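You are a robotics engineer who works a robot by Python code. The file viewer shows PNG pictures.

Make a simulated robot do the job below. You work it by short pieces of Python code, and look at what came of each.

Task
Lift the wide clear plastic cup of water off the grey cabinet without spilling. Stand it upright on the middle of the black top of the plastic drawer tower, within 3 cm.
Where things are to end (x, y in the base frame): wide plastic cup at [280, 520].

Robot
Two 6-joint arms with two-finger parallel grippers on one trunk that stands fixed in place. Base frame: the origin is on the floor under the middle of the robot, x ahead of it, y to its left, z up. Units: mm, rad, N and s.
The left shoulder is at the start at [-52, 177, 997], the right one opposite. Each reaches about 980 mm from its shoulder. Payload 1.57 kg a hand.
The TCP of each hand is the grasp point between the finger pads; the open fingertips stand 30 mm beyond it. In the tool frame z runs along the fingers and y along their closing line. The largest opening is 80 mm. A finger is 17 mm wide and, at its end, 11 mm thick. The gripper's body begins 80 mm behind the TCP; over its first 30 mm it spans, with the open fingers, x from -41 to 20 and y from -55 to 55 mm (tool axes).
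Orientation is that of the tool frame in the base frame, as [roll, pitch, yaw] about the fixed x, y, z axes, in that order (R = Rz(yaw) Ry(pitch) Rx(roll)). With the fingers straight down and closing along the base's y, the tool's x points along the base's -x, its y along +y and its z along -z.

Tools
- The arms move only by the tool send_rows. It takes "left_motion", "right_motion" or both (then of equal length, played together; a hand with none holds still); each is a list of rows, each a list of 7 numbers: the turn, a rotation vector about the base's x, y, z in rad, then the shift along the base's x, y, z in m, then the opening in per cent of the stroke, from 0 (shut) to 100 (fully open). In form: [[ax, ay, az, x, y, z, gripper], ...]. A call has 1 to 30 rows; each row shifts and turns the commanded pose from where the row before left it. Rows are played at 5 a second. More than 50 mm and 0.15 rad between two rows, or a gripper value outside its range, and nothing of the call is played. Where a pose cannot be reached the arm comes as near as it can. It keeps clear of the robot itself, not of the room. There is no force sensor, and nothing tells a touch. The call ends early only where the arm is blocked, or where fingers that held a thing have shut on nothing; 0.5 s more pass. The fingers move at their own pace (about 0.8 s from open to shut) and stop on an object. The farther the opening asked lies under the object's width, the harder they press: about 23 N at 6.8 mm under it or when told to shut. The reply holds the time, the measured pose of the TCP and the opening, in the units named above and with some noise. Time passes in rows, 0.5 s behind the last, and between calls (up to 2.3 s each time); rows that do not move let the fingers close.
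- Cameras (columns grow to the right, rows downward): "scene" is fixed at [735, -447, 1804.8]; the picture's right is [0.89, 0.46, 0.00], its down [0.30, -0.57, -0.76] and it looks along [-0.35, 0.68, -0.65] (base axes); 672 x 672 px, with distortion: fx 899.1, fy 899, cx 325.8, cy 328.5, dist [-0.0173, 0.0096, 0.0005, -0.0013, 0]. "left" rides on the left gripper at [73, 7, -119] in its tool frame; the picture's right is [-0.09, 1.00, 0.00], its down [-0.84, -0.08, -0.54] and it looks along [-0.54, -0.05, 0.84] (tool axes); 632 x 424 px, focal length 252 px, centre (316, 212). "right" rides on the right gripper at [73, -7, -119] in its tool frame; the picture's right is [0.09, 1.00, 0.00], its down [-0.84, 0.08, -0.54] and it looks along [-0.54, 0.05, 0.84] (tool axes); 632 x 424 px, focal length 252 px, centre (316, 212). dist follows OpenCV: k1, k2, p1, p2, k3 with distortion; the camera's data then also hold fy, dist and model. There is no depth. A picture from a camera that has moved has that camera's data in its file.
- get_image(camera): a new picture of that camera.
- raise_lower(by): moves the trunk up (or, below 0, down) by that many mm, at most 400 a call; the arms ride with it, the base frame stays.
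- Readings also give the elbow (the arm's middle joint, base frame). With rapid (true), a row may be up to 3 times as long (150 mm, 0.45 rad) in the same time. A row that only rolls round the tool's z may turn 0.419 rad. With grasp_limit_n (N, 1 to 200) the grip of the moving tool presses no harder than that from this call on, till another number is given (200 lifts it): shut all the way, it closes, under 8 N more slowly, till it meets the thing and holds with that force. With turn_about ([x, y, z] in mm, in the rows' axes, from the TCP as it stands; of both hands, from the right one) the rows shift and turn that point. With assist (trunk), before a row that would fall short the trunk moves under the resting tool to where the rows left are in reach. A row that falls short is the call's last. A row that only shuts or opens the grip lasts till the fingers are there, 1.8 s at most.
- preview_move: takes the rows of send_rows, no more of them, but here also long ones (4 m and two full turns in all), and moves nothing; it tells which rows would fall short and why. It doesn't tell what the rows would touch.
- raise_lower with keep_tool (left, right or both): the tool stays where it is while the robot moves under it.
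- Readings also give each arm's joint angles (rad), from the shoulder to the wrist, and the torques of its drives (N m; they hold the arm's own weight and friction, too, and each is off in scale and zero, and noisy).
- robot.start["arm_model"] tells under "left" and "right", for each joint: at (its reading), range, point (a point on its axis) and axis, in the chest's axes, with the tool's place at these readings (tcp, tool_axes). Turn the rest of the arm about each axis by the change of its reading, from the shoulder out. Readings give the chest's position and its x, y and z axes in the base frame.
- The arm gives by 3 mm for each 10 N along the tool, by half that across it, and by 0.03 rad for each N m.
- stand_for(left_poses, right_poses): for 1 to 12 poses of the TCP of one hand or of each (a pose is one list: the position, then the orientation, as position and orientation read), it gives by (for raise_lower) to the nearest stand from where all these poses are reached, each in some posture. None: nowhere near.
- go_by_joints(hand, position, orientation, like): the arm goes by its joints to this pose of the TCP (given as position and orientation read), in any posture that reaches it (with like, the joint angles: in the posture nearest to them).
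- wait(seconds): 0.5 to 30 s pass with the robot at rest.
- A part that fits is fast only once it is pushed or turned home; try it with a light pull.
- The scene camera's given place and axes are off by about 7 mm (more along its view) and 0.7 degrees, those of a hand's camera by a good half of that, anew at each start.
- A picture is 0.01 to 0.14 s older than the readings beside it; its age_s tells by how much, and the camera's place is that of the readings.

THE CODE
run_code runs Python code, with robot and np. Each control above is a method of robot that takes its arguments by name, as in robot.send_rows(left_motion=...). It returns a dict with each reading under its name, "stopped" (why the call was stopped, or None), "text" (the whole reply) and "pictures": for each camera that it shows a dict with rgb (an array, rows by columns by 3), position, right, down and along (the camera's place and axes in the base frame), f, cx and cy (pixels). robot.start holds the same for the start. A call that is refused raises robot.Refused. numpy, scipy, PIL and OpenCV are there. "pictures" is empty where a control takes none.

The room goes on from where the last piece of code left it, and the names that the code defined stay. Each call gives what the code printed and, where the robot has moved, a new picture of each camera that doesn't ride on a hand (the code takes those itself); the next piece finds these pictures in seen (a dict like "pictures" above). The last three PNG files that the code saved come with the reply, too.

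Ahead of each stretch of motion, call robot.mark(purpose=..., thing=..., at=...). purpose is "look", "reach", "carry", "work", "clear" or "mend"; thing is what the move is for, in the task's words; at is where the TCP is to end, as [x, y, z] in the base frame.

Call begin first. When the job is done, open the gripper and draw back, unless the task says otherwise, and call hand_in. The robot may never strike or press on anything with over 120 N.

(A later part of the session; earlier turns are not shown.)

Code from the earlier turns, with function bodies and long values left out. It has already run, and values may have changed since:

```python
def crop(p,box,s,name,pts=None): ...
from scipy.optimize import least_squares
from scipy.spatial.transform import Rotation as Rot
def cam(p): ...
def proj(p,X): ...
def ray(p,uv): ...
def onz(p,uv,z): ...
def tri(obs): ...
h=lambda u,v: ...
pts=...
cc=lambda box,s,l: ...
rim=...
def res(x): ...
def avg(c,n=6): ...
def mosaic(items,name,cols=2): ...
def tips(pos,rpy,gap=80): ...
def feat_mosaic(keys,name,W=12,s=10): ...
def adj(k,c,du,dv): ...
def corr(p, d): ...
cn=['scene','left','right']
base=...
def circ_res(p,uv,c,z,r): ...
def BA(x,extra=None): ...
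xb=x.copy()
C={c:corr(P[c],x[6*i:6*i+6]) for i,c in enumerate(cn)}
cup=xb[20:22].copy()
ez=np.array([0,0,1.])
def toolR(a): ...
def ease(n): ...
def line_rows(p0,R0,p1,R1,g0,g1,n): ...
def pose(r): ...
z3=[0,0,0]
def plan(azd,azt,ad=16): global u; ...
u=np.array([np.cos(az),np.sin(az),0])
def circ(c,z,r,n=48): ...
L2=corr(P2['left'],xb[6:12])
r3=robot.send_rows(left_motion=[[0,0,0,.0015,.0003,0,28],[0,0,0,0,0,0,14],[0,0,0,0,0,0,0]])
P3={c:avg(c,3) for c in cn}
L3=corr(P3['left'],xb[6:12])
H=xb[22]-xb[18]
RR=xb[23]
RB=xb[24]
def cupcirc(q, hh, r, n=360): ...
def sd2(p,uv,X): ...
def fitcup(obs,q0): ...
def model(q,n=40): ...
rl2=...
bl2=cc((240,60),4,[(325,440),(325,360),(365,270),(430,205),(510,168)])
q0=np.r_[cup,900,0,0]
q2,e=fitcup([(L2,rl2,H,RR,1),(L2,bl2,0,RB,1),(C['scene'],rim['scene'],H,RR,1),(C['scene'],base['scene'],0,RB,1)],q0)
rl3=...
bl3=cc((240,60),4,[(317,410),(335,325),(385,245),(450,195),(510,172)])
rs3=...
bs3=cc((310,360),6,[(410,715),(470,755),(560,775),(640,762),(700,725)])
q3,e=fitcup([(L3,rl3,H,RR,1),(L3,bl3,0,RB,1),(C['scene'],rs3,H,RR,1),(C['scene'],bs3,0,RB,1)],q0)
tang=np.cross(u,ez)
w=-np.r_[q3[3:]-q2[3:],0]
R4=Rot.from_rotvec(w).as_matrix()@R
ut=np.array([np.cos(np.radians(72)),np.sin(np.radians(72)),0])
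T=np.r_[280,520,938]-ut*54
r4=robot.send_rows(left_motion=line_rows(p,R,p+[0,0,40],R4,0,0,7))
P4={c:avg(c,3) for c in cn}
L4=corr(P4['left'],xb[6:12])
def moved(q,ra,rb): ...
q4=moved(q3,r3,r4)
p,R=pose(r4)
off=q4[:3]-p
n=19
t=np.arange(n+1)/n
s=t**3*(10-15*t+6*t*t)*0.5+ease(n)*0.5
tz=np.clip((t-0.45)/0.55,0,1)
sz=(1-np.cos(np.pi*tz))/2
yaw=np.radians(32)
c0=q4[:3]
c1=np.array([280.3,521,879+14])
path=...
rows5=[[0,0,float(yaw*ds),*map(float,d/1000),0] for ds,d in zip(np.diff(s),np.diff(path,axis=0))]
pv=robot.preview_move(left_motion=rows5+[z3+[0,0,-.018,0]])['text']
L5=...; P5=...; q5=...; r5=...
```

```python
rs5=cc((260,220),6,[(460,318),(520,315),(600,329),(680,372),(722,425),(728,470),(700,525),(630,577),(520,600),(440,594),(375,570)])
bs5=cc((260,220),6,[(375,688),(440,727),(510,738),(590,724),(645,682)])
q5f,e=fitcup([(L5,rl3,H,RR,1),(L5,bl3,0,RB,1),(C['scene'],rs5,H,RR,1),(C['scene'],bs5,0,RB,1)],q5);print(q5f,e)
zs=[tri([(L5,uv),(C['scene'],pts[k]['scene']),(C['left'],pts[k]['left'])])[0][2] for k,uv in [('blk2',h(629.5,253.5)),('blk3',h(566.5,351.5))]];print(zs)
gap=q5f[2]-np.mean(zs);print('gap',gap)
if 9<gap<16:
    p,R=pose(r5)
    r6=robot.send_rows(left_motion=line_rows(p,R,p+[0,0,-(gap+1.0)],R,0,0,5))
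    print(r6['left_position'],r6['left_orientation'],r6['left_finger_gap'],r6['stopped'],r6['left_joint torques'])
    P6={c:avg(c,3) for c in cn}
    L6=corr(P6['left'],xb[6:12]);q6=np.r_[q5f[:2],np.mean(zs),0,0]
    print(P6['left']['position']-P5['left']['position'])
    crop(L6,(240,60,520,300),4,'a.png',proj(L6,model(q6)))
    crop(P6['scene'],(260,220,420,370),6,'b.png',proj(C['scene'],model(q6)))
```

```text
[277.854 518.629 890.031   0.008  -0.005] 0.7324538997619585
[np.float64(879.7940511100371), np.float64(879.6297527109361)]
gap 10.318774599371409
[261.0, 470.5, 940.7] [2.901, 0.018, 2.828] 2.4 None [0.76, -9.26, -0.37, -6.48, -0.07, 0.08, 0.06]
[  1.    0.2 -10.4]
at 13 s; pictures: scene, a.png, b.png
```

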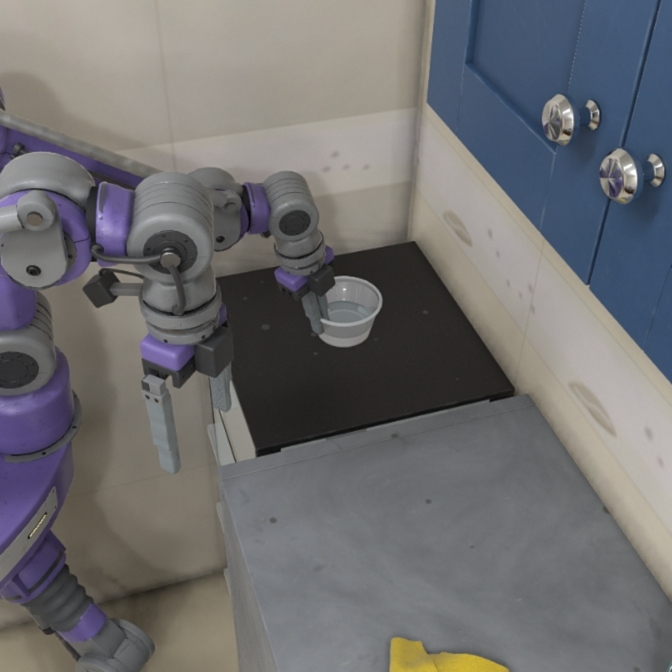

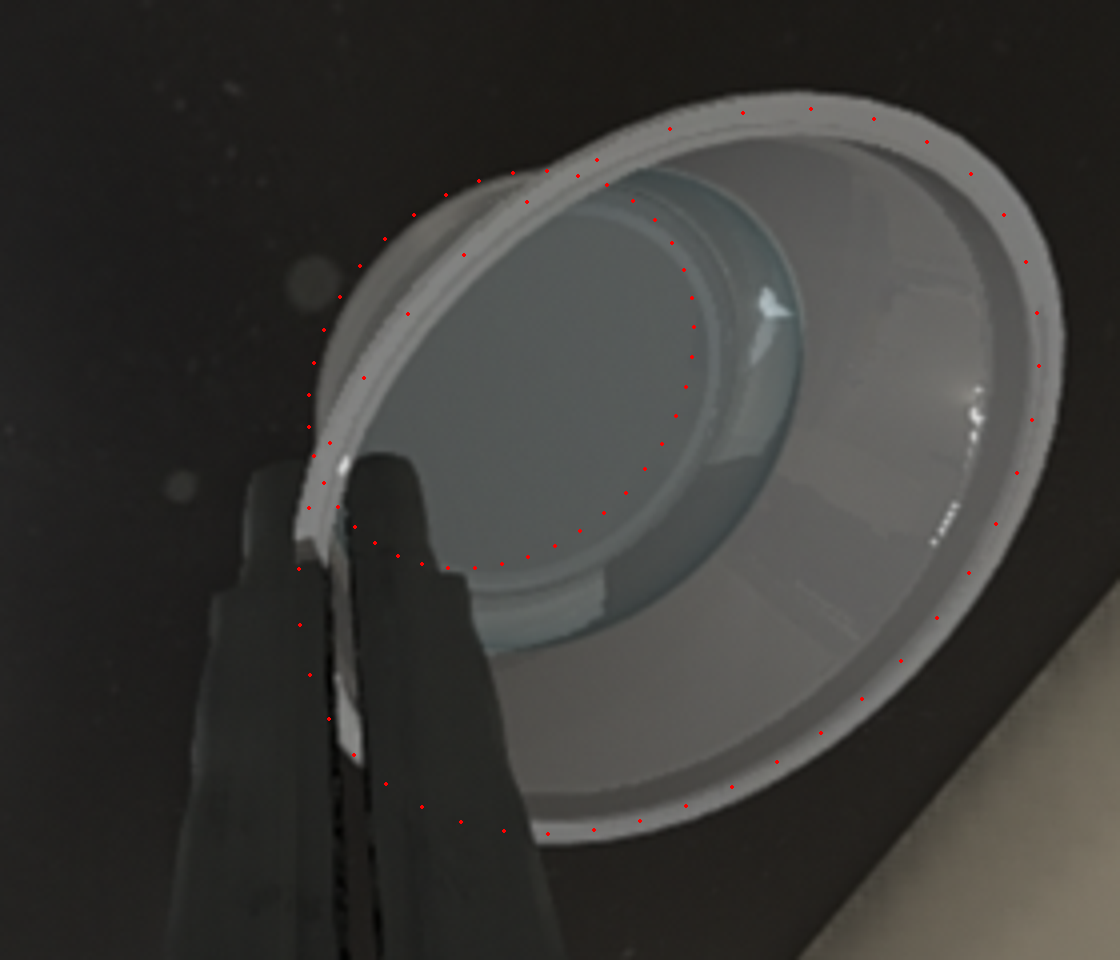

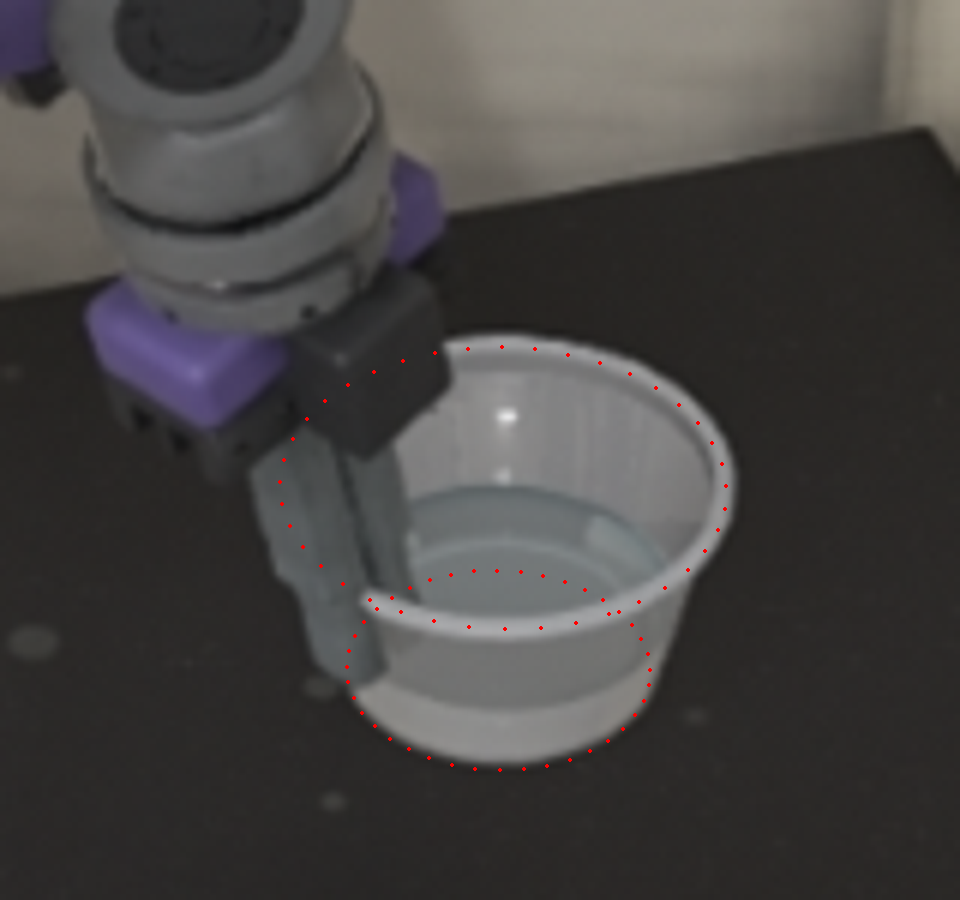

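```python
p,R=pose(r6)
n=9;s=ease(n)
A=p;B=p-R[:,2]*80;E=B+np.array([0,0,55.])
path=np.array([(1-k)**2*A+2*k*(1-k)*B+k*k*E for k in s])
rows7=[z3+z3+[18],z3+z3+[42]]+[z3+[*map(float,d/1000),42] for d in np.diff(path,axis=0)]
pv=robot.preview_move(left_motion=rows7)['text'];print(pv)
if 'every row' in pv:
    robot.mark(purpose="clear",thing="wide clear plastic cup of water",at=[float(v) for v in E.round()])
    r7=robot.send_rows(left_motion=rows7)
    print(r7['left_position'],r7['left_finger_gap'],r7['stopped'])
    P7={c:avg(c,3) for c in cn}
    L7=corr(P7['left'],xb[6:12]);qt=np.r_[280,520,879.7,0,0]
    Mt=np.r_[model(qt),cupcirc(qt,xb[25]-xb[18],xb[26],40)]
    crop(L7,(270,20,470,220),5,'a.png',proj(L7,Mt))
    crop(P7['scene'],(260,220,420,370),6,'b.png',proj(C['scene'],Mt))
```

```text
every row is in reach
[254.4, 454.0, 1073.0] 33.3 None
at 16 s; pictures: scene, a.png, b.png
```

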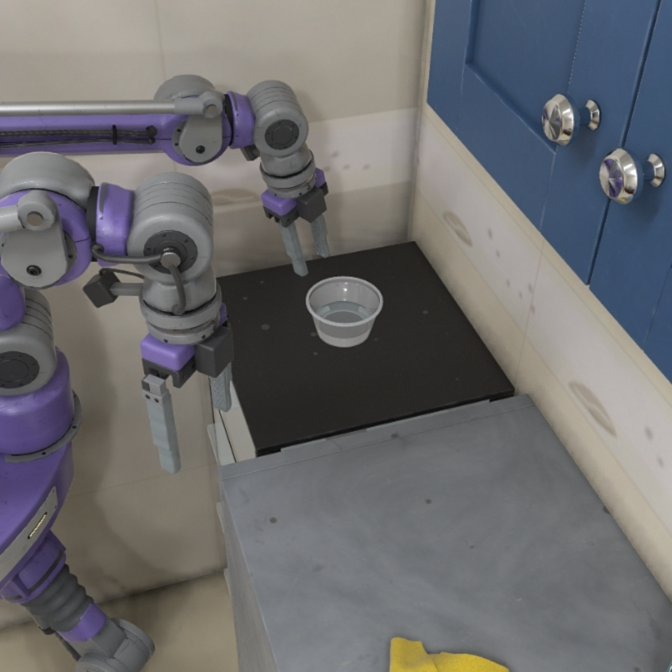

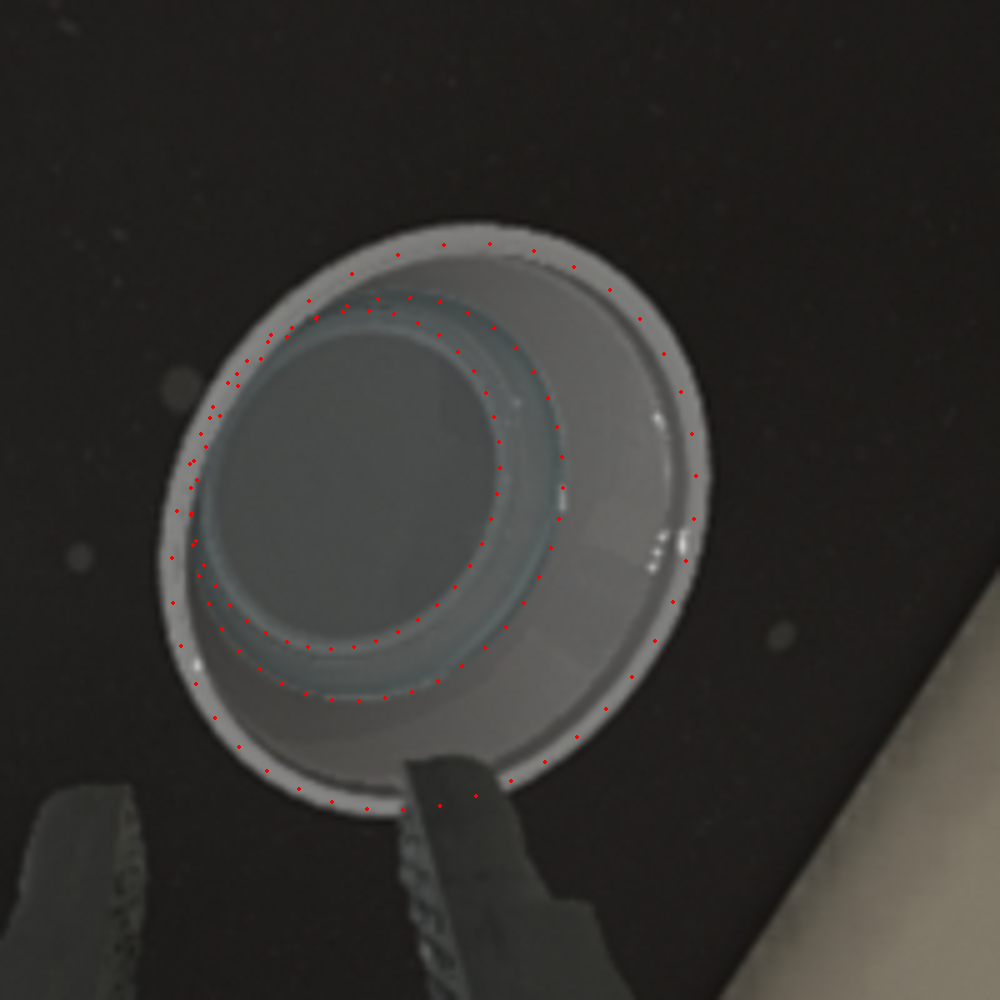

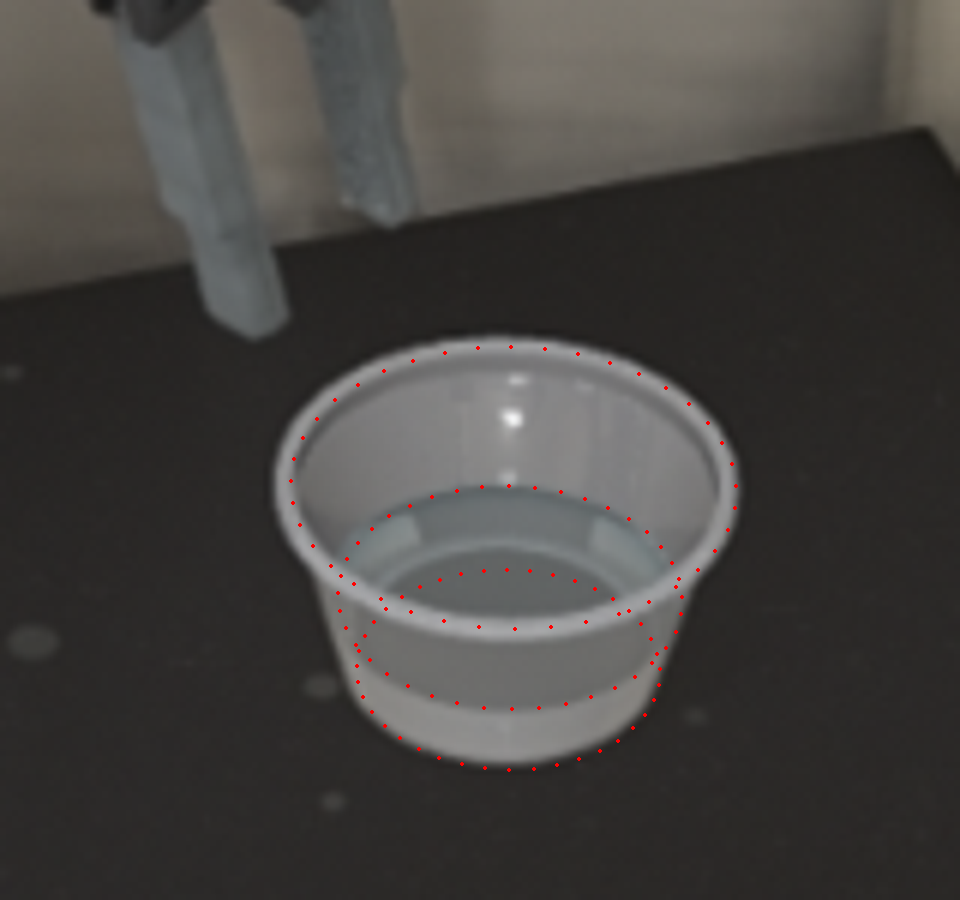

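Request:
hand_in()

```text
Handed in.
```

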